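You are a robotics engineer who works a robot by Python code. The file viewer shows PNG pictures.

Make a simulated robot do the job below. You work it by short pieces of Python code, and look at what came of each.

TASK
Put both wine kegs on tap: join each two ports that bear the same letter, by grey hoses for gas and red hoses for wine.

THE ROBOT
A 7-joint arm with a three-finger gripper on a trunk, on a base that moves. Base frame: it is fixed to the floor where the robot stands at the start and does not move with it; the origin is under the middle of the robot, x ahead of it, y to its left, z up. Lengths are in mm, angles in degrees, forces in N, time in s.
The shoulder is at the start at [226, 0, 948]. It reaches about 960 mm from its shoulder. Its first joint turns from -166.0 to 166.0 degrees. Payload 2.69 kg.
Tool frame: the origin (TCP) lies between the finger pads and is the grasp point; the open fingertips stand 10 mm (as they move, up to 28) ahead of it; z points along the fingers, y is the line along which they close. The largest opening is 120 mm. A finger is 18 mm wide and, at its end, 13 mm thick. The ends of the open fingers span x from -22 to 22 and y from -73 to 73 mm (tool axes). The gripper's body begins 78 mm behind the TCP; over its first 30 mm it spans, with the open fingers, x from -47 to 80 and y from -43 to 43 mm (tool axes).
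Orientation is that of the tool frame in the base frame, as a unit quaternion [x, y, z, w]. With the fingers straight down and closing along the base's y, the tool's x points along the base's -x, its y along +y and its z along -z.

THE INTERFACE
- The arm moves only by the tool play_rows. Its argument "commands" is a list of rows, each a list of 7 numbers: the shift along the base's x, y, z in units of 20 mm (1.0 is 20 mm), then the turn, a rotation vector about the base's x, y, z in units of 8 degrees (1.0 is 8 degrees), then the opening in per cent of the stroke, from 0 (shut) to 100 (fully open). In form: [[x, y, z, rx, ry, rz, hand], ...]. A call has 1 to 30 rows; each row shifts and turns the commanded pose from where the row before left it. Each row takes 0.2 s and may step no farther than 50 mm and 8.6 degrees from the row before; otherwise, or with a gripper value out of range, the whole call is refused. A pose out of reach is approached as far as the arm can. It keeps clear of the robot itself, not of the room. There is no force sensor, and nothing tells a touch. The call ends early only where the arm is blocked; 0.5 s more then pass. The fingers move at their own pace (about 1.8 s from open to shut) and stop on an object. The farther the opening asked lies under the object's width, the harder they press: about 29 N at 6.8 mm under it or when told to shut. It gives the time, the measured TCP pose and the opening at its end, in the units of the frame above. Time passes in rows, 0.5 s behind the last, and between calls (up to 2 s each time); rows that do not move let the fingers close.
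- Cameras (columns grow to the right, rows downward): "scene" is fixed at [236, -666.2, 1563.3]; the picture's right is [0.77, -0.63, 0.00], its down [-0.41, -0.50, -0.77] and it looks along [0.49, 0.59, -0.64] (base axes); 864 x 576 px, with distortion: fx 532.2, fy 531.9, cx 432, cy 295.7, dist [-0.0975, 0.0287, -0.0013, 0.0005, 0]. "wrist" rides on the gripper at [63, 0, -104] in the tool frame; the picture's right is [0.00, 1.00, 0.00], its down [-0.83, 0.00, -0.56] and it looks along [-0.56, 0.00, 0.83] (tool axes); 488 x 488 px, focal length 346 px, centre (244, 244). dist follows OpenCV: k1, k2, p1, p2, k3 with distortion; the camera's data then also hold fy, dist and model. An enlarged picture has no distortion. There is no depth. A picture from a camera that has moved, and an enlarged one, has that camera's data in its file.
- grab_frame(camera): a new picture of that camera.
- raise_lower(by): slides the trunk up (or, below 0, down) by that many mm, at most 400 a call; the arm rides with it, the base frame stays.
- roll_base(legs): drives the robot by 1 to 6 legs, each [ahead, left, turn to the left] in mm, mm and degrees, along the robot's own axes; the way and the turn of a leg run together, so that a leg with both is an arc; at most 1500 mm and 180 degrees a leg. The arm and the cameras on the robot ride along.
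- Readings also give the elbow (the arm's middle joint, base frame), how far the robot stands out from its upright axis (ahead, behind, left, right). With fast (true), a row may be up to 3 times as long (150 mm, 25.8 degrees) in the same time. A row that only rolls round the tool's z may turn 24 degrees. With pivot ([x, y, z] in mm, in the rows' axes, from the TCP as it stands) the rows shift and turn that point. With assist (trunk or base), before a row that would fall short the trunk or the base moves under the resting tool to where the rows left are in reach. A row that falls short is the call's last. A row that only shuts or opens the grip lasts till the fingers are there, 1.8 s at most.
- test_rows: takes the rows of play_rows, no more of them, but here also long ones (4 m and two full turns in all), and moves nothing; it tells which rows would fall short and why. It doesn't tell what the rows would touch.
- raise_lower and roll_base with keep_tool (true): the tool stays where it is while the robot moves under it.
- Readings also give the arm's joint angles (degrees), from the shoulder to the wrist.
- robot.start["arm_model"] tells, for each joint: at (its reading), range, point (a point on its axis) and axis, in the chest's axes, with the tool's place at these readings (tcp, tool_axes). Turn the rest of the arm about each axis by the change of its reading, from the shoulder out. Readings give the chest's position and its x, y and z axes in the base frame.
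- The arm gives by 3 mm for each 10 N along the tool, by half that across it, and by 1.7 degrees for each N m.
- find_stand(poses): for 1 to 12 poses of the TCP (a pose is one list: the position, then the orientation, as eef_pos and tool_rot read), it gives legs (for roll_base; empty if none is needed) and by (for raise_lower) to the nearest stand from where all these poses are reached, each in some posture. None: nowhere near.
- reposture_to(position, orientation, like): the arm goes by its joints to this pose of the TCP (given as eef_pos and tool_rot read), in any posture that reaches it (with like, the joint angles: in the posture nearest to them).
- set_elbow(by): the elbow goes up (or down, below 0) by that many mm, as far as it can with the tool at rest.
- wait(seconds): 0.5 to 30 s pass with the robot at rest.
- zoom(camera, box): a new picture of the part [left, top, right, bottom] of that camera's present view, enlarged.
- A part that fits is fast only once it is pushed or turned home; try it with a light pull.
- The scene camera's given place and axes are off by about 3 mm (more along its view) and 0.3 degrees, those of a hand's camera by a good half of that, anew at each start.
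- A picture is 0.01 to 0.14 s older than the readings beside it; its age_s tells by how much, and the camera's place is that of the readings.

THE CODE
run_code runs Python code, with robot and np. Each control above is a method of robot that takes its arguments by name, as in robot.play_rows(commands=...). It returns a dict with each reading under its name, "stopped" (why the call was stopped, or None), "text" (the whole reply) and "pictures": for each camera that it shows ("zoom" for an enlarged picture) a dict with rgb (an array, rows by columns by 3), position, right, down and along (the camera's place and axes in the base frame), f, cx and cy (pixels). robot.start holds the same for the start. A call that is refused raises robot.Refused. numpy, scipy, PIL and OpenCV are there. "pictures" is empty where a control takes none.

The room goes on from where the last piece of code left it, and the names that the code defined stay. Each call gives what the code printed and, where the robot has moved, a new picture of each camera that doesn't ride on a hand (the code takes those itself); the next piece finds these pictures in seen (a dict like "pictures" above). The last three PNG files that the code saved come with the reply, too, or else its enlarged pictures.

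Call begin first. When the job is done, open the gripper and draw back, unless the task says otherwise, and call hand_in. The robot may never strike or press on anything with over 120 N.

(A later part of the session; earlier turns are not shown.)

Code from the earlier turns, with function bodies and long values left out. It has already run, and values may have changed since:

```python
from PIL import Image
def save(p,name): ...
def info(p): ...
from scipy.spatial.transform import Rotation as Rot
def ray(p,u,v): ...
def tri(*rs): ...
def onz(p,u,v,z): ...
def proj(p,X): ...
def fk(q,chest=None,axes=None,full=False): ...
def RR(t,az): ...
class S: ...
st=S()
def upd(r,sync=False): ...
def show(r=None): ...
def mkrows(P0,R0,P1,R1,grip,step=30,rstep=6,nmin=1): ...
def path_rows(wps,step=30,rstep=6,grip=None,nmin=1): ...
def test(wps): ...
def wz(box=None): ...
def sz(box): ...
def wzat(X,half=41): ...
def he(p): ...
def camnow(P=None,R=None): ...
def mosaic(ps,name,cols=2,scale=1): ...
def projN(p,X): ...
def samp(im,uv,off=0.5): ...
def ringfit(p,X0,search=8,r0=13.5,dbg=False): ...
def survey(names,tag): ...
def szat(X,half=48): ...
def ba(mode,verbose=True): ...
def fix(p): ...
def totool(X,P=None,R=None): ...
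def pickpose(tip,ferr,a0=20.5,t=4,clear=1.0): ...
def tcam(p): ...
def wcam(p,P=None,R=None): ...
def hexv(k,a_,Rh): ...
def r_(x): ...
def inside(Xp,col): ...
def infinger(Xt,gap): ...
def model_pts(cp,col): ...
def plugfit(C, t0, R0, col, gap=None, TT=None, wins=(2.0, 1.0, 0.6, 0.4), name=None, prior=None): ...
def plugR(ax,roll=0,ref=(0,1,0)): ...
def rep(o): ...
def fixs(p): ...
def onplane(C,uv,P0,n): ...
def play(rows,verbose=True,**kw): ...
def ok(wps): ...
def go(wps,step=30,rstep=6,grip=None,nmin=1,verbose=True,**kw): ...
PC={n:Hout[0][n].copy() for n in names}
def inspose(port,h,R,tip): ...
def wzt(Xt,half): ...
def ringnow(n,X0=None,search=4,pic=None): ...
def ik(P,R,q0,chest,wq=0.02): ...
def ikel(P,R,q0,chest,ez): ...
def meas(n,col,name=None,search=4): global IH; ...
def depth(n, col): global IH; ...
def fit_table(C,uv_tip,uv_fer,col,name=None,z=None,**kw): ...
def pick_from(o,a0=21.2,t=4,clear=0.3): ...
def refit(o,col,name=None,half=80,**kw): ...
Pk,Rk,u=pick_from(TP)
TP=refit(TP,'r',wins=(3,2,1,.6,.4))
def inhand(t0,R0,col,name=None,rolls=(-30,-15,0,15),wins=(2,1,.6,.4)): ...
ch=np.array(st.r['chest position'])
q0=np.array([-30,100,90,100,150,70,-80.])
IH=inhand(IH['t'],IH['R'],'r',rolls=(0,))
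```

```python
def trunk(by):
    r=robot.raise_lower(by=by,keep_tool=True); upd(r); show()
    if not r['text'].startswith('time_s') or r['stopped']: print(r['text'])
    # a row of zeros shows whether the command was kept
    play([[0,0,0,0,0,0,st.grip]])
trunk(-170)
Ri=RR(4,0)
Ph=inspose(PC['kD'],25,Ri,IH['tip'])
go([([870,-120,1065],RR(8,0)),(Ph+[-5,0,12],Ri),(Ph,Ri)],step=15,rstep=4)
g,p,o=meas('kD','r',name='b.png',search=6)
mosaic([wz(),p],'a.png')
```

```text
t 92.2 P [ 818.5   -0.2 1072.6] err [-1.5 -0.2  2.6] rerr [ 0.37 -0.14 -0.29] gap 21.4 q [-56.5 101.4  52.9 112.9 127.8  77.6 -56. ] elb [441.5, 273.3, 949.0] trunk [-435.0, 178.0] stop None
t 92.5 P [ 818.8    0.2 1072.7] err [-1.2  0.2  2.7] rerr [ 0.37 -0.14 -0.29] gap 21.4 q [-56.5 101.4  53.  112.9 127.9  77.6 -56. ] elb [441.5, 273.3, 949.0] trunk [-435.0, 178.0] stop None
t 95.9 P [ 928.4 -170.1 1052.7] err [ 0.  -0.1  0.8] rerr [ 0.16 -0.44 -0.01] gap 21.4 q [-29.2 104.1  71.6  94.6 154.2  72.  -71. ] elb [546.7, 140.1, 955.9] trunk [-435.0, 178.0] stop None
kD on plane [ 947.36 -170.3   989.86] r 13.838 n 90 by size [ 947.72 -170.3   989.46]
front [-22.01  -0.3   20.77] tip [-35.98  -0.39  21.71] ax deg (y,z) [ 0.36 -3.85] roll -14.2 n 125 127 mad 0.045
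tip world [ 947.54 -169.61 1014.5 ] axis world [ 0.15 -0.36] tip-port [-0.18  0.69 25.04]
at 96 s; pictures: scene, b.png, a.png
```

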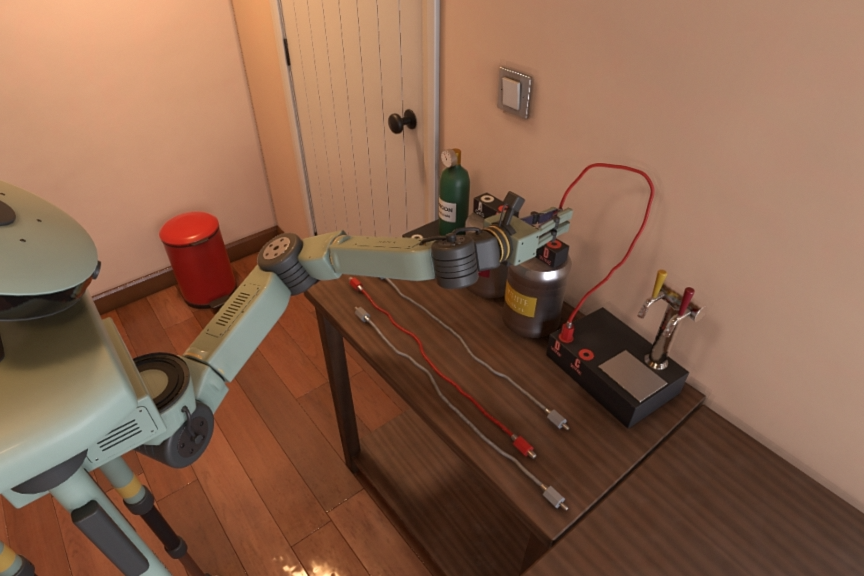

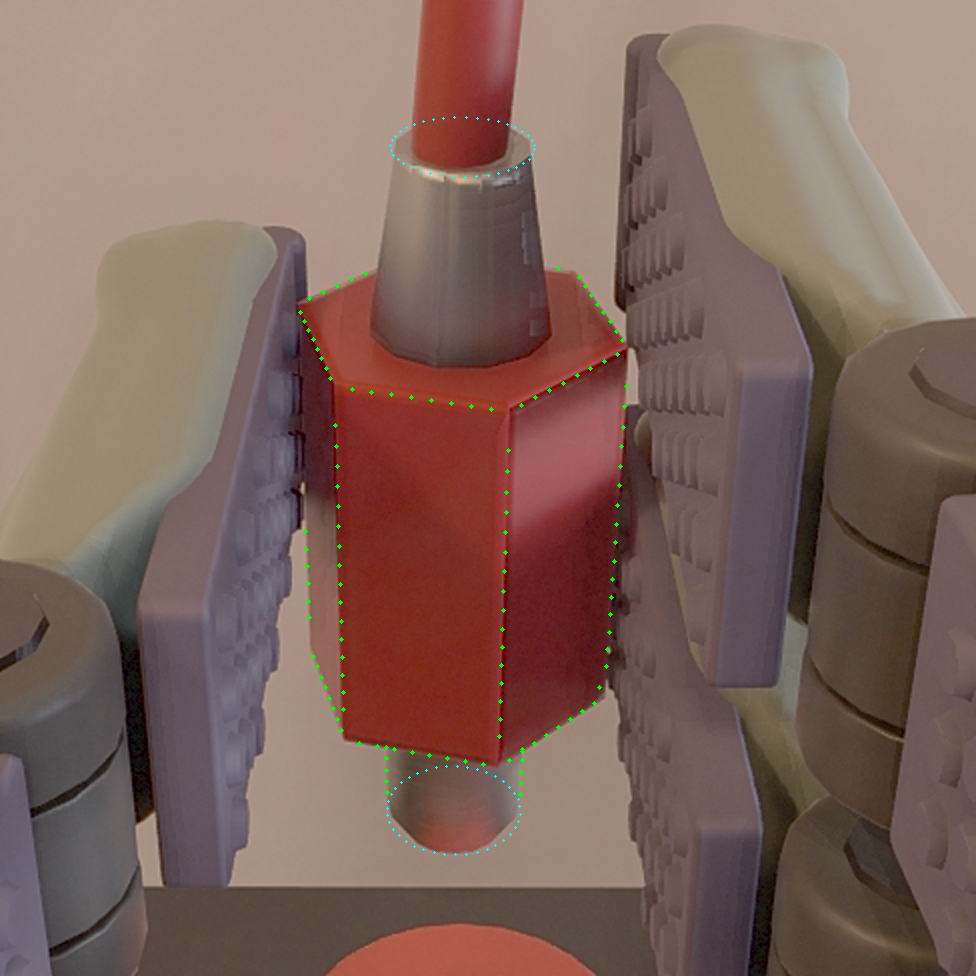

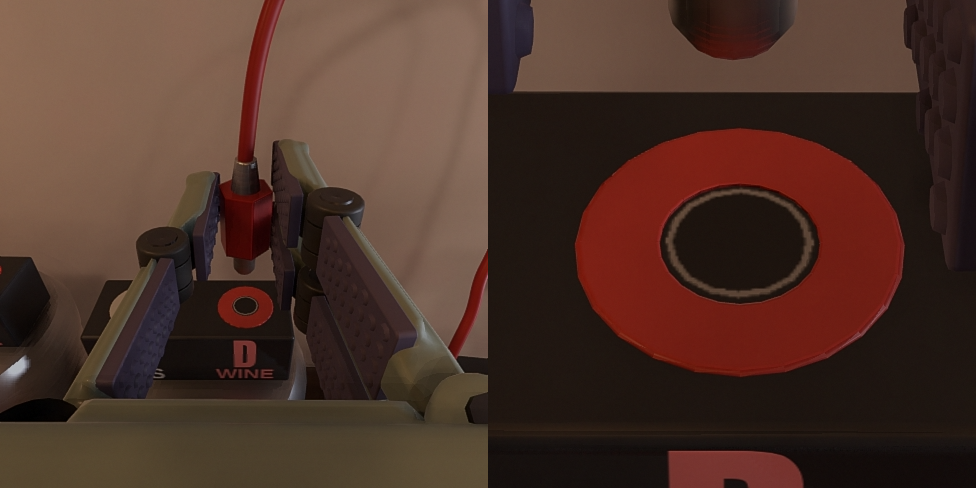

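```python
def approach(n,col,g,hs=(9,3)):
    for h in hs:
        if g is not None and g['n']>=55: PC[n]=g['Xs']
        go([(inspose(PC[n],h,Ri,IH['tip']),Ri)],step=5,verbose=False)
        g,p,o=meas(n,col,search=2)
    return g,p
def push(n,col,hs,maxlag=7.5,home=1.9):
    ps=[]; tip=IH['tip'].copy()
    for h in hs:
        go([(inspose(PC[n],h,Ri,tip),Ri)],step=2,verbose=False)
        d,p=depth(n,col); ps.append(p); lag=d-(14+h); print('  h',h,'lag',round(lag,2),'err',st.P-st.cP,'q5',st.q[4])
        if d<home or lag>maxlag or (h>-7 and lag>2.5): break
    return d,ps
g,p=approach('kD','r',g)
if g['n']>=55: PC['kD'][:2]=(PC['kD'][:2]+g['Xs'][:2])/2
d,ps=push('kD','r',(-3,-7))
mosaic([p]+ps+[wz()],'a.png')
```

```text
kD on plane [ 947.89 -170.83  989.46] r 13.805 n 78 by size [ 948.54 -170.83  988.83]
front [-21.99  -0.29  20.75] tip [-35.96  -0.37  21.7 ] ax deg (y,z) [ 0.33 -3.86] roll -14.3 n 125 127 mad 0.04
tip world [ 947.71 -170.31  998.48] axis world [ 0.14 -0.33] tip-port [-0.82  0.52  9.65]
kD on plane [ 948.98 -171.02  988.83] r 13.982 n 66 by size [ 948.12 -171.02  989.63]
front [-21.91  -0.27  20.56] tip [-35.88  -0.33  21.49] ax deg (y,z) [ 0.27 -3.84] roll -14.4 n 127 127 mad 0.059
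tip world [ 948.34 -170.88  991.92] axis world [ 0.16 -0.27] tip-port [0.22 0.14 2.29]
front(tool) [-21.96  -0.34  20.52] ax [ 0.47 -3.61] gap body-ring 10.9 cmd gap 10.96 score 60.0
  h -3 lag -0.1 err [-2.59  0.26  3.57] q5 157.1
front(tool) [-21.99  -0.34  20.58] ax [ 0.44 -3.59] gap body-ring 7.15 cmd gap 6.92 score 59.9
  h -7 lag 0.15 err [-1.79 -0.64  3.97] q5 157.6
at 100 s; pictures: scene, a.png
```

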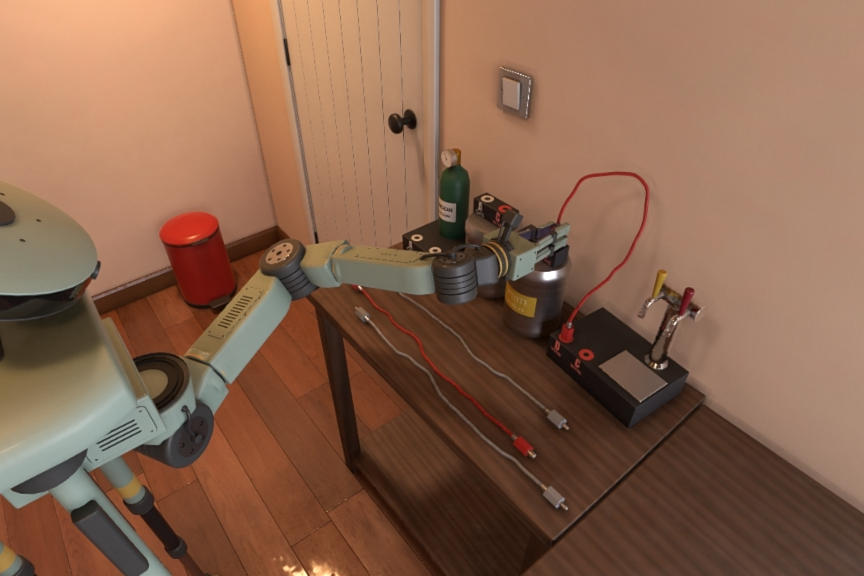

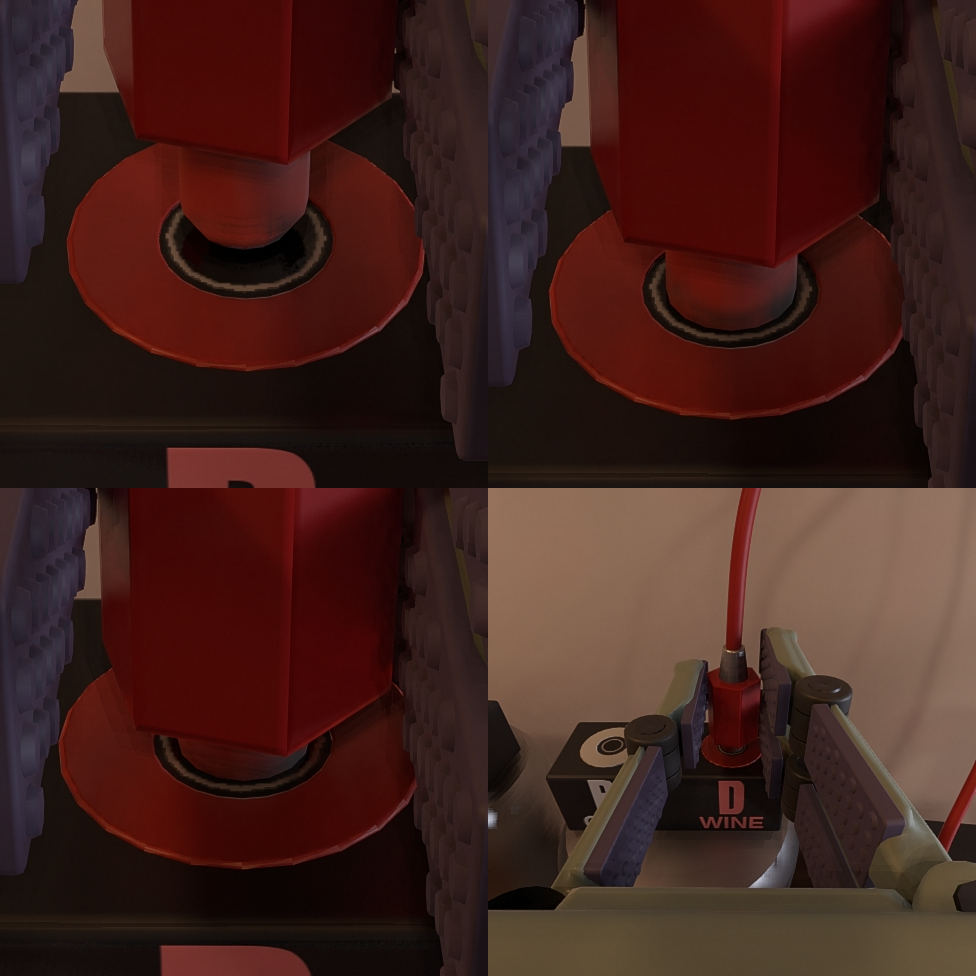

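```python
d,ps=push('kD','r',(-11,-14,-15.5,-17,-18))
def pulltest(n,col):
    # neutral = command at which the plug's measured depth is reached without load
    d,p=depth(n,col); fw=st.cP+st.cR@IH['t']; P0=st.cP+[0,0,d-(fw[2]-PC[n][2])]
    go([(P0+[0,0,2.5],None)],step=2,verbose=False); d2,p2=depth(n,col)
    go([(P0+[0,0,-1.0],None)],step=2,verbose=False); go([(P0,None)],step=2,verbose=False)
    print('depth pressed',d,'pulled',d2); return d2,p2
if d<1.9:
    d2,p2=pulltest('kD','r'); ps.append(p2)
mosaic(ps[-4:],'a.png')
```

```text
front(tool) [-21.9   -0.28  20.33] ax [ 0.31 -3.46] gap body-ring 5.35 cmd gap 3.11 score 59.2
  h -11 lag 2.35 err [-2.13  0.37  6.19] q5 158.3
front(tool) [-21.94  -0.27  20.35] ax [ 0.28 -3.43] gap body-ring 4.05 cmd gap 0.07 score 57.8
  h -14 lag 4.05 err [-2.43  0.97  7.79] q5 159.0
front(tool) [-21.92  -0.26  20.33] ax [ 0.26 -3.44] gap body-ring 3.85 cmd gap -1.41 score 58.9
  h -15.5 lag 5.35 err [-2.43  0.97  9.19] q5 159.0
front(tool) [-21.89  -0.34  20.37] ax [ 0.43 -3.51] gap body-ring 0.8 cmd gap -2.88 score 57.5
  h -17 lag 3.8 err [-1.63  0.27  6.99] q5 159.3
front(tool) [-21.87  -0.33  20.28] ax [ 0.41 -3.48] gap body-ring 0.75 cmd gap -2.86 score 53.0
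front(tool) [-21.9   -0.34  20.44] ax [ 0.43 -3.61] gap body-ring 0.75 cmd gap 3.22 score 55.1
depth pressed 0.7500000000000016 pulled 0.7500000000000016
at 104 s; pictures: scene, a.png
```

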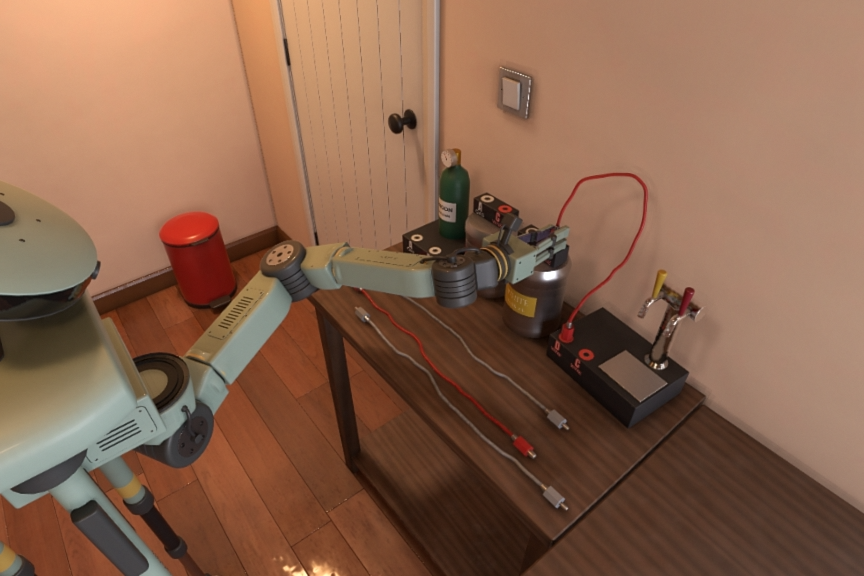

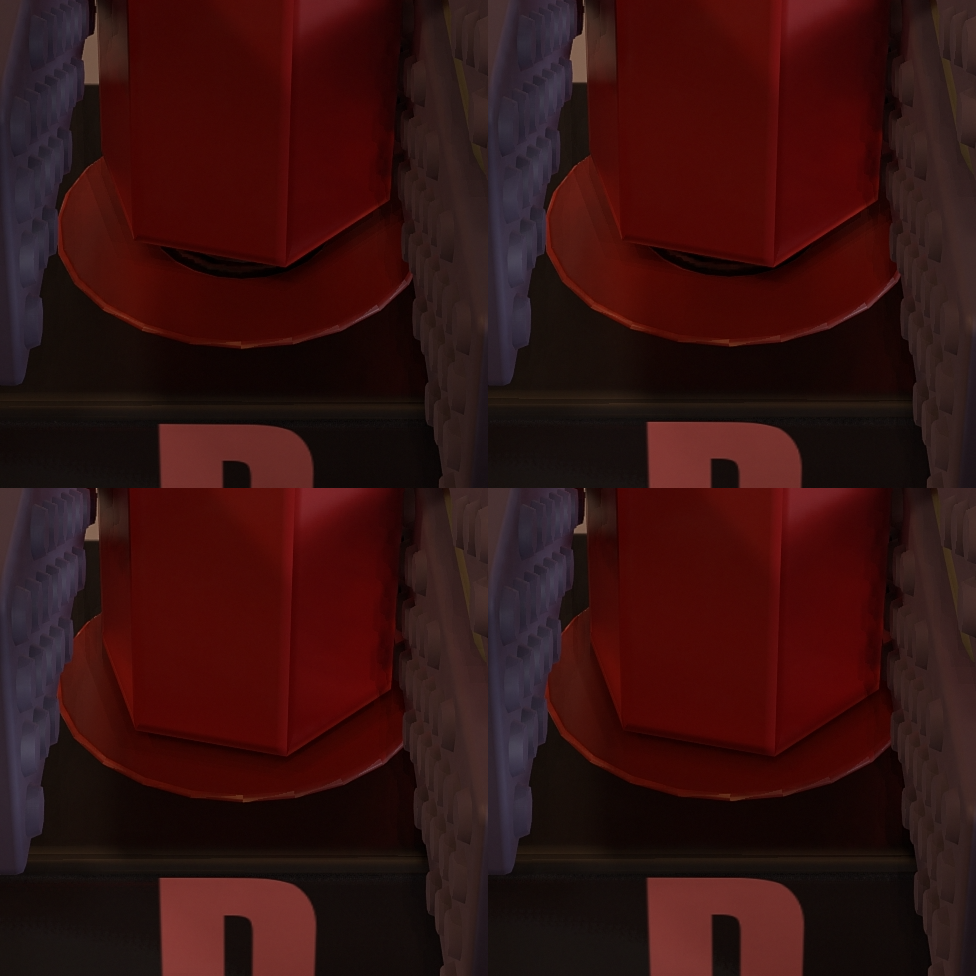

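```python
def release():
    play([[0,0,0,0,0,0,27]],False)
    zb=st.cR[:,2].copy(); zb[2]=0; zb/=np.linalg.norm(zb)
    go([(st.cP+[0,0,2],None),(st.cP-zb*45+[0,0,4],None)],step=12); return zb
zb=release(); a=wz()
go([(st.cP-zb*70+[0,0,20],RR(15,0))],step=25)
trunk(170)
go([([780,0,1020],RR(45,0)),([770,170,960],RR(56,0))],step=35,rstep=7,grip=60)
b=wzt(st.cR.T@(np.array([780,185,790])-st.cP),70); T2=wcam(b)
mosaic([a,b],'a.png')
```

```text
t 106.1 P [ 882.3 -171.3 1019. ] err [-2.13  0.07  2.18] rerr [ 0.25 -0.6   0.07] gap 32.3 q [-32.6 101.5  72.5 106.3 157.3  78.5 -75.6] elb [538.6, 162.6, 941.3] trunk [-435.0, 178.0] stop None
t 107.1 P [ 814.7 -172.7 1037.6] err [ 0.27 -1.33  0.78] rerr [ 0.39 -0.3  -0.13] gap 32.3 q [-33.4 105.5  62.8 111.2 139.2  90.5 -70.9] elb [527.3, 163.9, 970.5] trunk [-435.0, 178.0] stop None
t 110.2 P [ 814.2 -172.2 1038.1] err [-0.23 -0.83  1.28] rerr [ 0.39 -0.3  -0.13] gap 32.3 q [-36.5  94.6  81.  123.  156.3  88.5 -84.1] elb [535.6, 184.2, 1060.0] trunk [-605.0, 8.0] stop None
t 110.5 P [ 814.5 -171.5 1037.5] err [ 0.07 -0.13  0.68] rerr [ 0.39 -0.3  -0.13] gap 32.3 q [-36.5  94.6  80.9 123.  156.3  88.5 -84. ] elb [535.6, 184.2, 1060.0] trunk [-605.0, 8.0] stop None
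t 113.4 P [768.8 169.6 960.1] err [-1.2 -0.4  0.1] rerr [-0.12 -0.3  -0.4 ] gap 71.7 q [-75.1  85.1  67.5 111.8 105.6  84.2 -33.2] elb [349.9, 339.7, 1019.0] trunk [-605.0, 8.0] stop None
at 113 s; pictures: scene, a.png
```

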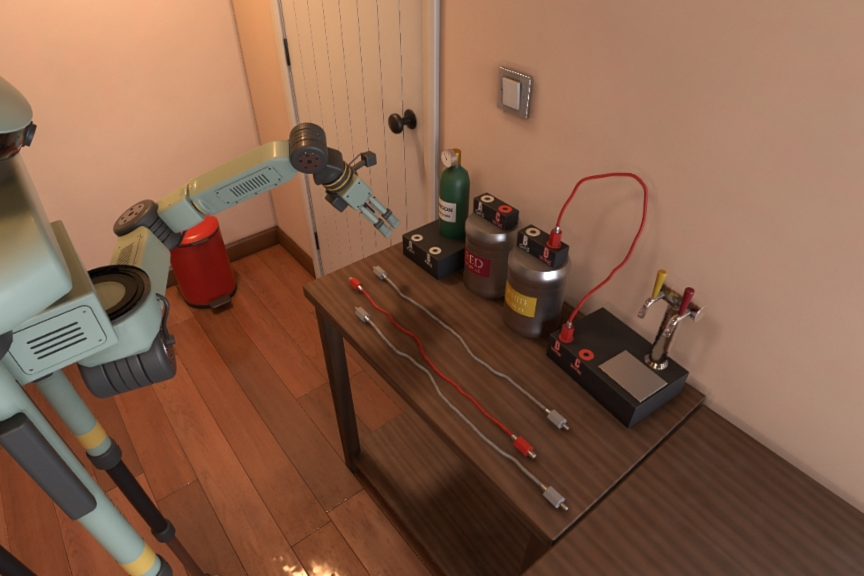

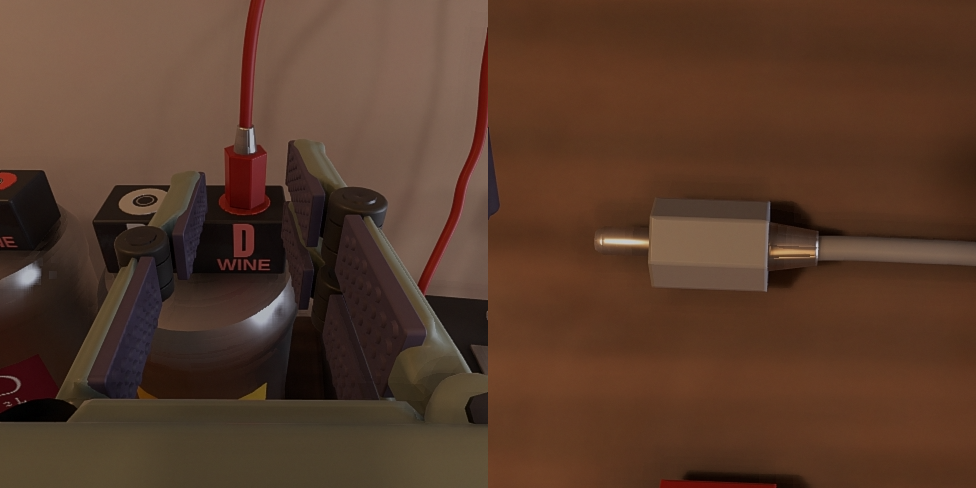

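```python
TP=fit_table(T2,(594-488,241),(819-488,249),'g')
ch=np.array(st.r['chest position'])
for n in ('gA','gB'):
  for az in (0,20):
    R=RR(4,az); P=inspose(PC[n],-13,R,IH['tip'])
    for dz in (-80,-200):
        for ez in (1030,1080,1130):
            q,e,el=ikel(P,R,q0,ch+[0,0,dz],ez+dz*0.8); print(n,az,dz,q.round(),round(e,1),el.round())
Pk,Rk,u=pick_from(TP)
go([([775,175,930],RR(85,-50)),(Pk+[0,0,60],Rk)],step=25,rstep=7,grip=27)
go([(Pk+[0,0,22],Rk)],step=12)
TP=refit(TP,'g','a.png',wins=(3,2,1,.6,.4))
```

```text
len 54.424241656066016 front [780.15 204.01 791.59] ax [-0.03 -1.   -0.02] az -91.59894218001843 vertex dir z 0.010044001510100426 mad 0.06463644996483939 158
gA 0 -80 [ -79.   93.  104.  111.  196.   33. -110.] 0.0 [327. 347. 966.]
gA 0 -80 [ -76.  102.  110.  111.  203.   36. -125.] 0.0 [ 341.  338. 1016.]
gA 0 -80 [ -72.  111.  118.  111.  207.   40. -139.] 0.0 [ 359.  317. 1066.]
gA 0 -200 [-81.  95.  87. 112. 165.  31. -82.] 0.0 [316. 349. 870.]
gA 0 -200 [-81. 104.  93. 112. 174.  30. -99.] 0.0 [315. 340. 920.]
gA 0 -200 [ -80.  113.   99.  112.  183.   29. -117.] 0.0 [318. 323. 970.]
gA 20 -80 [ -69.   93.  104.  114.  185.   64. -104.] 0.0 [384. 326. 966.]
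gA 20 -80 [ -67.  102.  110.  114.  183.   65. -113.] 0.0 [ 395.  314. 1016.]
gA 20 -80 [ -63.  111.  117.  114.  181.   65. -124.] 0.0 [ 410.  291. 1066.]
gA 20 -200 [-71.  95.  87. 115. 169.  64. -87.] 0.0 [373. 329. 870.]
gA 20 -200 [-71. 104.  92. 115. 168.  62. -97.] 0.0 [369. 321. 920.]
gA 20 -200 [ -71.  113.   98.  115.  167.   60. -107.] 0.0 [369. 303. 970.]
gB 0 -80 [ -73.   93.  104.  116.  192.   43. -106.] 0.0 [363. 335. 966.]
gB 0 -80 [ -70.  102.  110.  116.  195.   45. -118.] 0.0 [ 375.  324. 1016.]
gB 0 -80 [ -66.  111.  117.  116.  198.   48. -131.] 0.0 [ 390.  302. 1066.]
gB 0 -200 [-75.  95.  87. 117. 167.  42. -85.] 0.0 [351. 338. 870.]
gB 0 -200 [-75. 104.  92. 117. 171.  40. -97.] 0.0 [348. 330. 920.]
gB 0 -200 [ -74.  113.   98.  117.  176.   39. -111.] 0.0 [348. 312. 970.]
gB 20 -80 [ -61.   93.  104.  116.  183.   74. -103.] 0.0 [427. 301. 966.]
gB 20 -80 [ -59.  102.  110.  116.  180.   74. -113.] 0.0 [ 437.  287. 1016.]
gB 20 -80 [ -55.  111.  117.  116.  177.   74. -123.] 0.0 [ 447.  263. 1066.]
gB 20 -200 [-64.  95.  87. 117. 169.  74. -88.] 0.0 [416. 306. 870.]
gB 20 -200 [-64. 104.  92. 117. 167.  72. -97.] 0.0 [412. 298. 920.]
gB 20 -200 [ -63.  113.   98.  117.  164.   70. -106.] 0.0 [408. 281. 970.]
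t 117.0 P [780.7 181.2 872.7] err [ 1.18 -0.21  2.63] rerr [-0.27 -0.09 -0.27] gap 32.3 q [-58.9  93.2  82.9  84.3  91.1  98.6  66.7] elb [440.8, 286.8, 1060.6] trunk [-610.0, 3.0] stop None
t 118.3 P [779.3 180.9 834.9] err [-0.22 -0.51  2.83] rerr [-0.35 -0.01 -0.18] gap 32.3 q [-59.2  91.5  85.1  84.8  92.3  96.4  66.3] elb [440.9, 290.3, 1037.3] trunk [-605.0, 8.0] stop None
front [781.24 203.27 788.67] ax [-0.04 -1.    0.03] az -92.0 vz 0.03 | tool [-18.81  -1.1   44.82] [ 0.41 -5.99] mad 0.082 137
at 118 s; pictures: scene, a.png
```

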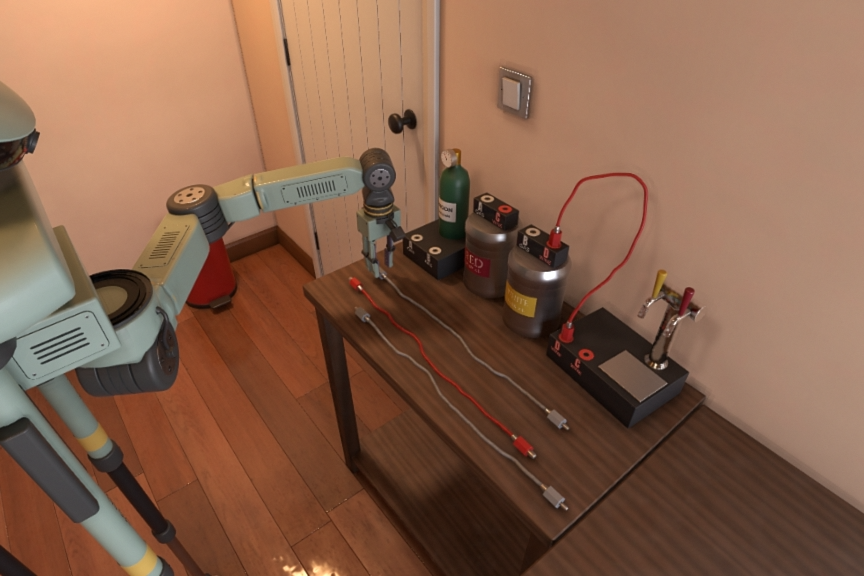

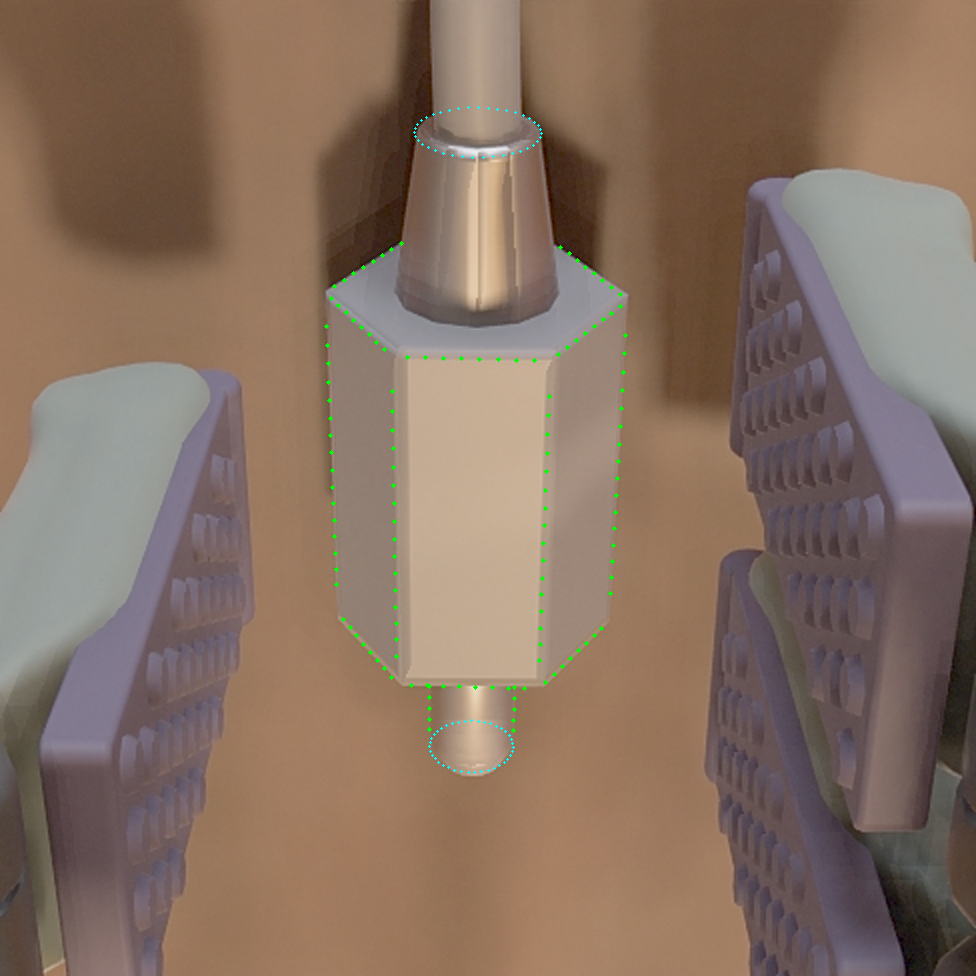

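```python
for n in ('gA','gB'):
  for az in (0,20):
    R=RR(4,az); P=inspose(PC[n],-13,R,IH['tip'])
    for dz,ezs in ((-260,(870,910,950)),(-310,(850,880,910))):
        for ez in ezs:
            q,e,el=ikel(P,R,q0,ch+[0,0,dz],ez); print(n,az,dz,q.round(),round(e,1),el.round())
def grab(TP,col,target=(-21.6,0,21.5),name='a.png'):
    global IH
    Pk,Rk,u=pick_from(TP)
    go([(Pk+[0,0,st.cP[2]-Pk[2]],Rk),(Pk+[0,0,1.5],Rk)],step=8,verbose=False)
    for it in range(2):
        TP=refit(TP,col,wins=(3,2,1,.6,.4))
        ft=st.cR.T@(TP['t']-st.cP); d=st.cR@(ft-np.array(target))
        d[2]=np.clip(d[2],Pk[2]-2.0-st.cP[2],3)
        if np.linalg.norm(d)<0.7: break
        go([(st.cP+d,None)],step=3,verbose=False); print('moved',d)
    play([[0,0,0,0,0,0,0]])
    IH=inhand(st.cR.T@(TP['t']-st.cP),st.cR.T@TP['R'],col,name,rolls=(0,))
grab(TP,'g')
```

```text
gA 0 -260 [-81. 105.  85. 110. 156.  29. -83.] 0.0 [311. 339. 870.]
gA 0 -260 [-82. 112.  90. 110. 164.  27. -98.] 0.0 [307. 325. 910.]
gA 0 -260 [ -81.  120.   95.  110.  174.   25. -115.] 0.0 [306. 306. 950.]
gA 0 -310 [-82. 110.  81. 107. 145.  28. -77.] 0.0 [309. 329. 850.]
gA 0 -310 [-82. 115.  85. 107. 151.  25. -88.] 0.0 [303. 317. 880.]
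gA 0 -310 [ -83.  121.   89.  107.  159.   23. -101.] 0.0 [299. 302. 910.]
gA 20 -260 [-72. 105.  84. 113. 160.  61. -88.] 0.0 [366. 320. 870.]
gA 20 -260 [-72. 112.  89. 113. 159.  59. -96.] 0.0 [359. 308. 910.]
gA 20 -260 [ -72.  120.   94.  113.  158.   56. -104.] 0.0 [354. 289. 950.]
gA 20 -310 [-72. 110.  80. 110. 152.  60. -85.] 0.0 [361. 311. 850.]
gA 20 -310 [-73. 115.  84. 110. 151.  57. -91.] 0.0 [353. 301. 880.]
gA 20 -310 [-74. 121.  87. 110. 151.  54. -97.] 0.0 [346. 286. 910.]
gB 0 -260 [-76. 105.  83. 115. 158.  40. -86.] 0.0 [344. 328. 870.]
gB 0 -260 [-76. 112.  88. 115. 162.  37. -96.] 0.0 [338. 316. 910.]
gB 0 -260 [ -76.  120.   93.  115.  167.   35. -109.] 0.0 [334. 297. 950.]
gB 0 -310 [-76. 109.  79. 112. 149.  39. -81.] 0.0 [340. 320. 850.]
gB 0 -310 [-77. 115.  83. 112. 151.  36. -89.] 0.0 [332. 309. 880.]
gB 0 -310 [-78. 121.  86. 112. 155.  33. -98.] 0.0 [325. 294. 910.]
gB 20 -260 [-64. 105.  83. 115. 160.  72. -89.] 0.0 [408. 298. 870.]
gB 20 -260 [-65. 112.  88. 115. 157.  69. -96.] 0.0 [399. 287. 910.]
gB 20 -260 [ -65.  120.   93.  115.  155.   66. -104.] 0.0 [391. 270. 950.]
gB 20 -310 [-65. 109.  79. 112. 153.  70. -86.] 0.0 [401. 290. 850.]
gB 20 -310 [-65. 115.  82. 112. 151.  67. -91.] 0.0 [391. 281. 880.]
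gB 20 -310 [-66. 121.  86. 112. 149.  65. -97.] 0.0 [382. 268. 910.]
front [781.52 203.94 789.67] ax [-0.03 -1.    0.01] az -91.8 vz 0.03 | tool [-21.7   -0.26  23.47] [-0.2  -4.38] mad 0.103 136
moved [ 0.26  0.23 -1.96]
front [781.16 203.15 789.66] ax [-0.03 -1.    0.03] az -91.9 vz 0.03 | tool [-20.8    0.33  21.45] [-0.14 -5.66] mad 0.091 136
moved [-0.36 -0.79 -0.01]
t 121.0 P [779.8 179.  811.7] err [-0.55 -1.12  2.1 ] rerr [-0.27 -0.08 -0.34] gap 22.1 q [-59.2  89.9  86.8  85.2  93.8  94.6  66.5] elb [439.9, 290.4, 1025.8] trunk [-605.0, 8.0] stop None
front [-21.82  -0.18  21.41] tip [-35.76  -0.12  22.7 ] ax deg (y,z) [-0.23 -5.3 ] roll -1.9 n 126 126 mad 0.111
at 121 s; pictures: scene, a.png
```

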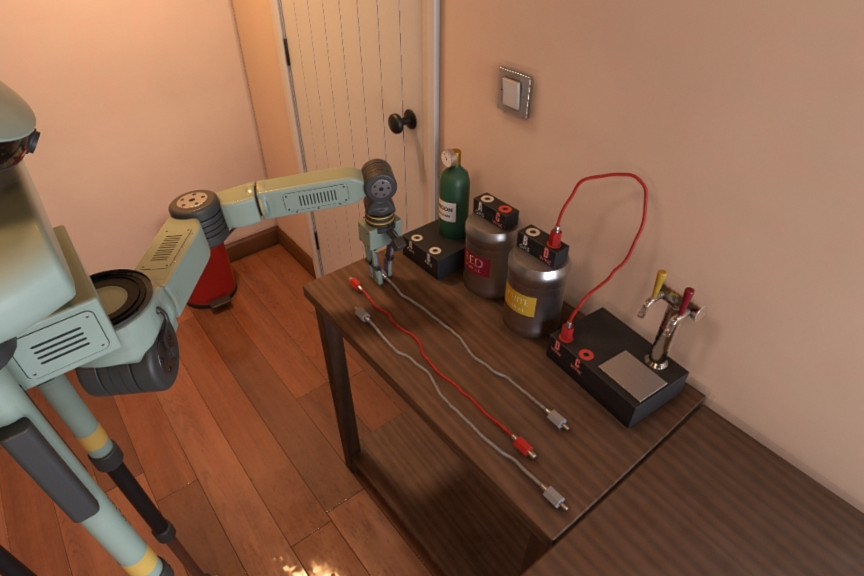

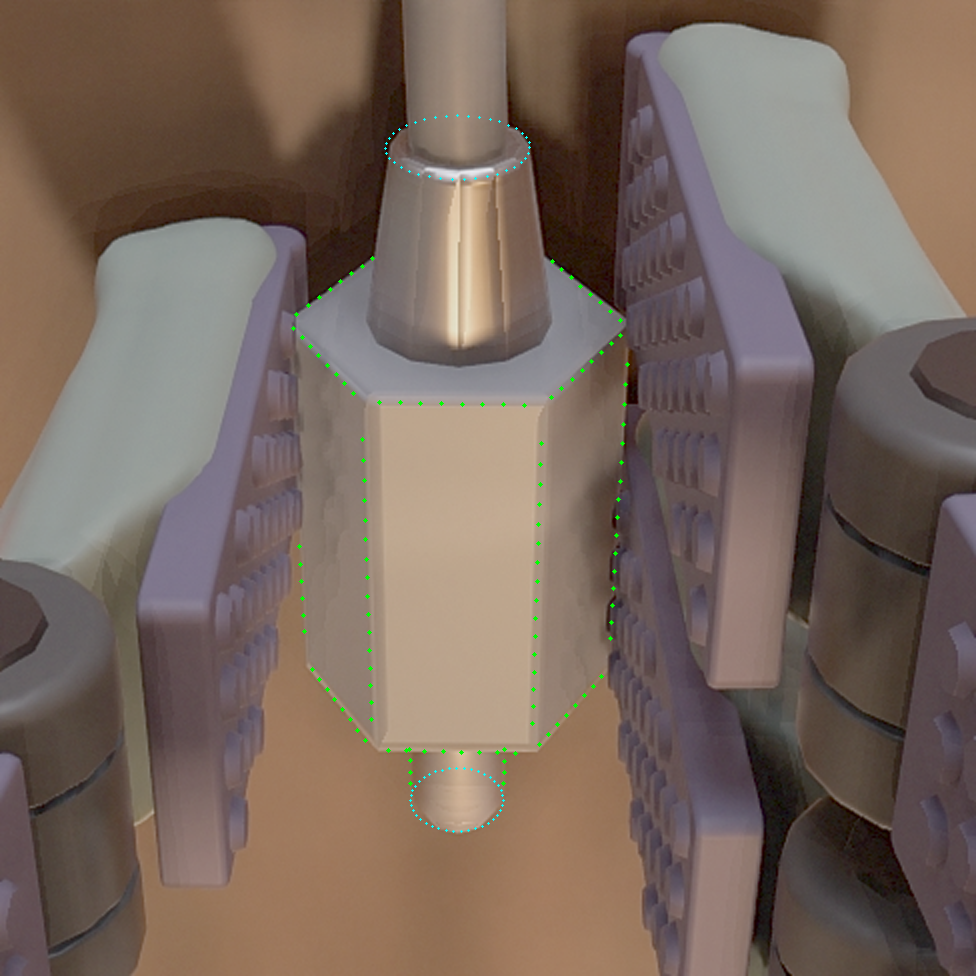

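```python
go([(st.cP+[0,0,25],None)],step=10)
go([([790,175,880],RR(75,-55)),([805,175,915],RR(45,-20)),([825,180,925],RR(25,5))],step=20,rstep=5)
trunk(-300)
Ri=RR(4,10)
IH=inhand(IH['t'],IH['R'],'g',rolls=(0,))
Ph=inspose(PC['gA'],25,Ri,IH['tip'])
go([(Ph+[-15,0,15],RR(8,10)),(Ph,Ri)],step=12,rstep=4)
g,p,o=meas('gA','g',name='b.png',search=6)
mosaic([wz(),p],'a.png')
```

```text
t 122.0 P [781.9 179.5 836.3] err [ 1.55 -0.62  1.7 ] rerr [-0.27 -0.08 -0.34] gap 22.1 q [-58.9  91.8  85.2  84.7  92.   96.3  66.6] elb [444.4, 289.4, 1041.7] trunk [-605.0, 8.0] stop None
t 127.5 P [825.5 179.5 928.1] err [ 0.5 -0.5  3.1] rerr [ 0.39 -0.14 -0.27] gap 21.9 q [-79.5  63.7  74.5 120.6 146.3  62.5 -38.9] elb [317.9, 310.6, 878.2] trunk [-605.0, 8.0] stop None
t 132.4 P [825.7 180.  928.2] err [ 0.7 -0.   3.2] rerr [ 0.14 -0.31 -0.3 ] gap 21.9 q [-67.3  95.6  48.1 101.1 116.   77.7 -35.2] elb [387.9, 315.1, 788.3] trunk [-305.0, 308.0] stop None
t 132.7 P [825.7 180.  928. ] err [ 0.7 -0.   3. ] rerr [ 0.14 -0.31 -0.3 ] gap 21.9 q [-67.3  95.6  48.1 101.1 116.   77.7 -35.2] elb [387.9, 315.1, 788.3] trunk [-305.0, 308.0] stop None
front [-21.74  -0.27  20.79] tip [-35.71  -0.33  21.65] ax deg (y,z) [ 0.25 -3.53] roll -0.4 n 125 125 mad 0.033
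t 134.5 P [878.6 190.1 898.6] err [ 1.03 -0.48 -0.76] rerr [-0.03 -0.26  0.15] gap 21.9 q [-65.7  83.5  55.9 107.4 148.2  61.1 -47.1] elb [399.7, 314.8, 710.6] trunk [-305.0, 308.0] stop None
gA on plane [897.57 193.87 837.22] r 14.023 n 90 by size [896.36 193.66 838.57]
front [-21.96  -0.25  21.04] tip [-35.93  -0.31  21.85] ax deg (y,z) [ 0.23 -3.32] roll -0.7 n 124 125 mad 0.046
tip world [896.52 194.23 861.99] axis world [ 0.71 -0.1 ] tip-port [ 0.15  0.56 23.42]
at 135 s; pictures: scene, b.png, a.png
```

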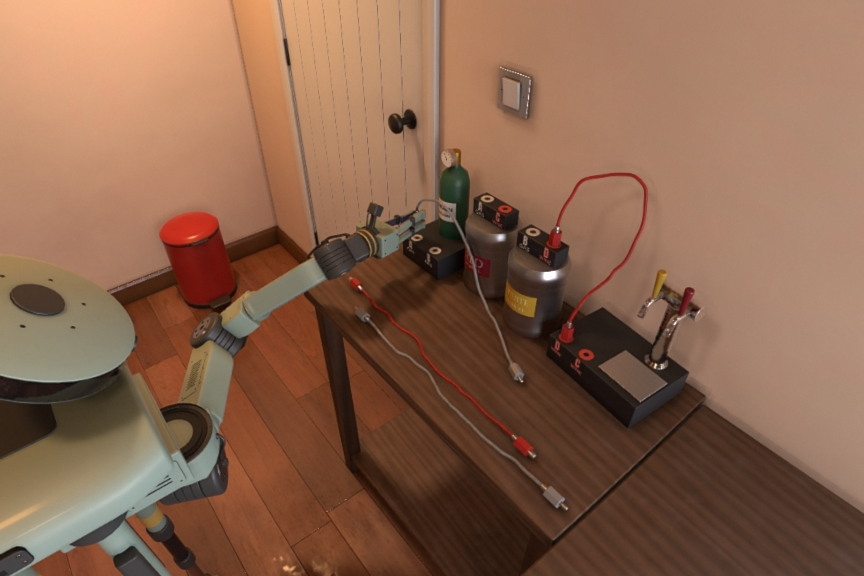

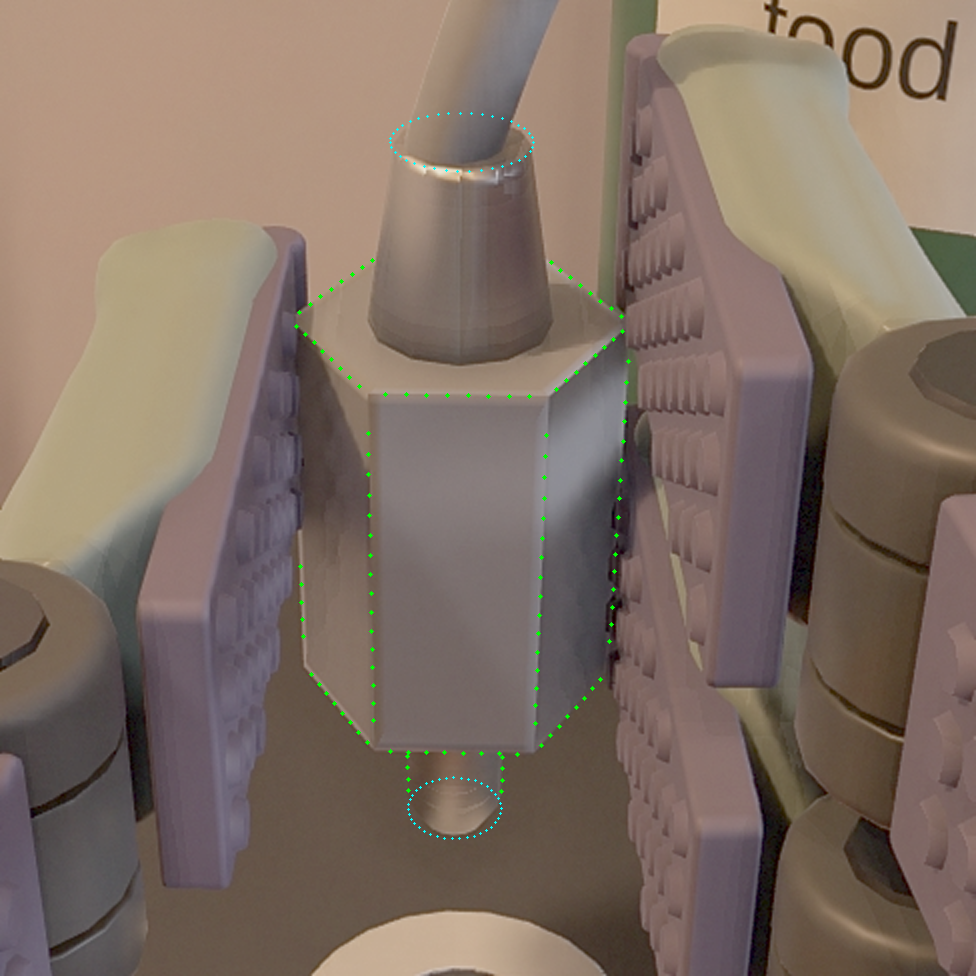

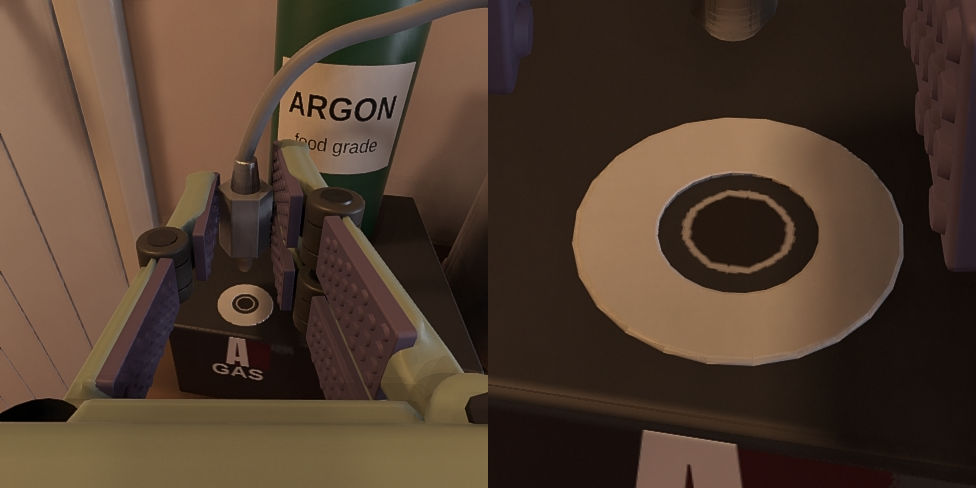

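```python
r=robot.set_elbow(by=160); upd(r); show(); print(r['text'][:200])
play([[0,0,0,0,0,0,0]])
g,p,o=meas('gA','g',search=4)
g,p=approach('gA','g',g)
mosaic([wz(),p],'a.png')
```

```text
t 136.1 P [878.3 190.6 898.2] err [ 0.73  0.02 -1.16] rerr [-0.03 -0.26 -0.01] gap 21.9 q [-77.7 111.3  76.8 107.2 144.4  44.1 -78.2] elb [330.0, 319.3, 868.6] trunk [-305.0, 308.0] stop None
time_s: 136.1
eef_pos: [878.3, 190.6, 898.2]
tool_rot: [0.727, 0.064, 0.681, -0.059]
finger_gap: 21.9
joint angles: [-77.7, 111.3, 76.8, 107.2, 144.4, 44.1, -78.2]
elbow: [330.0, 319.3, 868.6]
trunk t
t 136.4 P [878.2 190.4 898.6] err [ 0.63 -0.18 -0.76] rerr [-0.03 -0.26 -0.01] gap 21.9 q [-77.7 111.3  76.7 107.2 144.4  44.1 -78.1] elb [329.4, 316.3, 866.1] trunk [-305.0, 308.0] stop None
gA on plane [898.09 193.55 837.22] r 14.056 n 90 by size [896.61 193.3  838.87]
front [-22.06  -0.26  21.25] tip [-36.04  -0.31  22.03] ax deg (y,z) [ 0.2 -3.2] roll -0.7 n 124 125 mad 0.057
tip world [896.69 194.26 861.87] axis world [ 0.82 -0.05] tip-port [ 0.08  0.96 23.  ]
gA on plane [895.91 193.41 838.87] r 13.838 n 82 by size [896.26 193.47 838.52]
front [-21.68  -0.26  20.88] tip [-35.65  -0.32  21.77] ax deg (y,z) [ 0.23 -3.65] roll -0.7 n 125 125 mad 0.037
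tip world [896.37 193.27 848.28] axis world [ 0.39 -0.17] tip-port [ 0.11 -0.2   9.76]
gA on plane [896.71 193.64 838.52] r 13.85 n 66 by size [896.96 193.68 838.28]
front [-21.73  -0.26  21.  ] tip [-35.71  -0.32  21.9 ] ax deg (y,z) [ 0.23 -3.69] roll -0.5 n 125 125 mad 0.037
tip world [896.39 193.5  841.45] axis world [ 0.35 -0.17] tip-port [-0.57 -0.19  3.17]
at 138 s; pictures: scene, a.png
```

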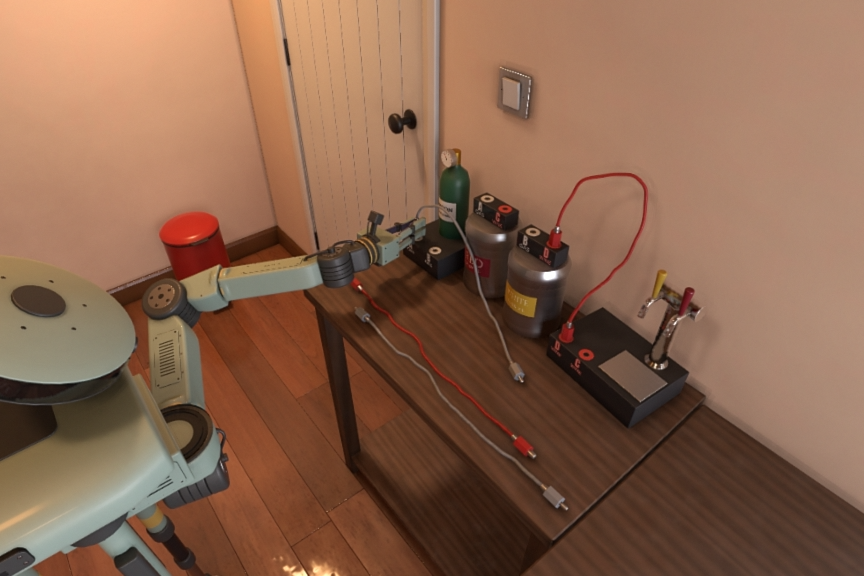

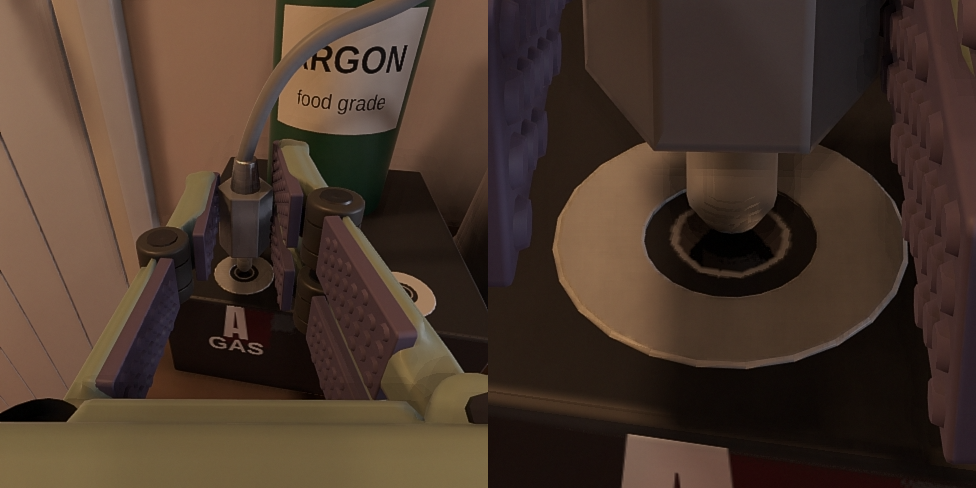

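```python
def pulltest(n,col):
    d,p=depth(n,col); fw=st.cP+st.cR@IH['t']; P0=st.cP+[0,0,d-(fw[2]-PC[n][2])]
    go([(P0+[0,0,2.0],None)],step=2,verbose=False); d2,p2=depth(n,col)
    go([(P0+[0,0,-1.0],None)],step=2,verbose=False); go([(P0,None)],step=2,verbose=False)
    print('depth pressed',round(d,2),'pulled',round(d2,2)); return d2,p2
def insert(n,col,g):
    if g is not None and g['n']>=55: PC[n][:2]=(PC[n][:2]+g['Xs'][:2])/2
    d,ps=push(n,col,(-3,-7,-11,-14,-15.5,-17,-18))
    if d<1.9:
        d2,p2=pulltest(n,col); ps.append(p2)
    mosaic([ps[0]]+ps[-3:],'a.png'); return d
d=insert('gA','g',g)
```

```text
front(tool) [-21.71  -0.3   20.71] ax [ 0.37 -3.17] gap body-ring 10.75 cmd gap 11.05 score 59.3
  h -3 lag -0.25 err [-1.   -0.9   0.84] q5 148.5
front(tool) [-21.71  -0.32  20.67] ax [ 0.39 -3.11] gap body-ring 7.25 cmd gap 7.05 score 59.9
  h -7 lag 0.25 err [-0.3   0.7   1.94] q5 149.0
front(tool) [-21.69  -0.29  20.65] ax [ 0.32 -3.13] gap body-ring 5.5 cmd gap 3.07 score 58.1
  h -11 lag 2.5 err [-1.2  -1.3   4.94] q5 149.8
front(tool) [-21.71  -0.3   20.68] ax [ 0.35 -3.11] gap body-ring 4.25 cmd gap 0.04 score 59.0
  h -14 lag 4.25 err [-1.6  -0.9   6.04] q5 150.6
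front(tool) [-21.74  -0.28  20.73] ax [ 0.29 -3.09] gap body-ring 3.5 cmd gap -1.49 score 56.8
  h -15.5 lag 5.0 err [-1.1  -0.3   7.64] q5 151.0
front(tool) [-21.74  -0.3   20.73] ax [ 0.36 -3.09] gap body-ring 3.5 cmd gap -2.98 score 57.2
  h -17 lag 6.5 err [-1.1  -0.3   9.14] q5 151.1
front(tool) [-21.77  -0.31  20.87] ax [ 0.35 -3.17] gap body-ring -0.1 cmd gap -4.02 score 44.3
  h -18 lag 3.9 err [-0.9  -1.6   4.94] q5 151.3
front(tool) [-21.77  -0.31  20.87] ax [ 0.35 -3.17] gap body-ring -0.1 cmd gap -4.03 score 49.7
front(tool) [-21.81  -0.33  20.93] ax [ 0.4  -3.16] gap body-ring 0.0 cmd gap 1.86 score 44.9
depth pressed -0.1 pulled 0.0
at 144 s; pictures: scene, a.png
```

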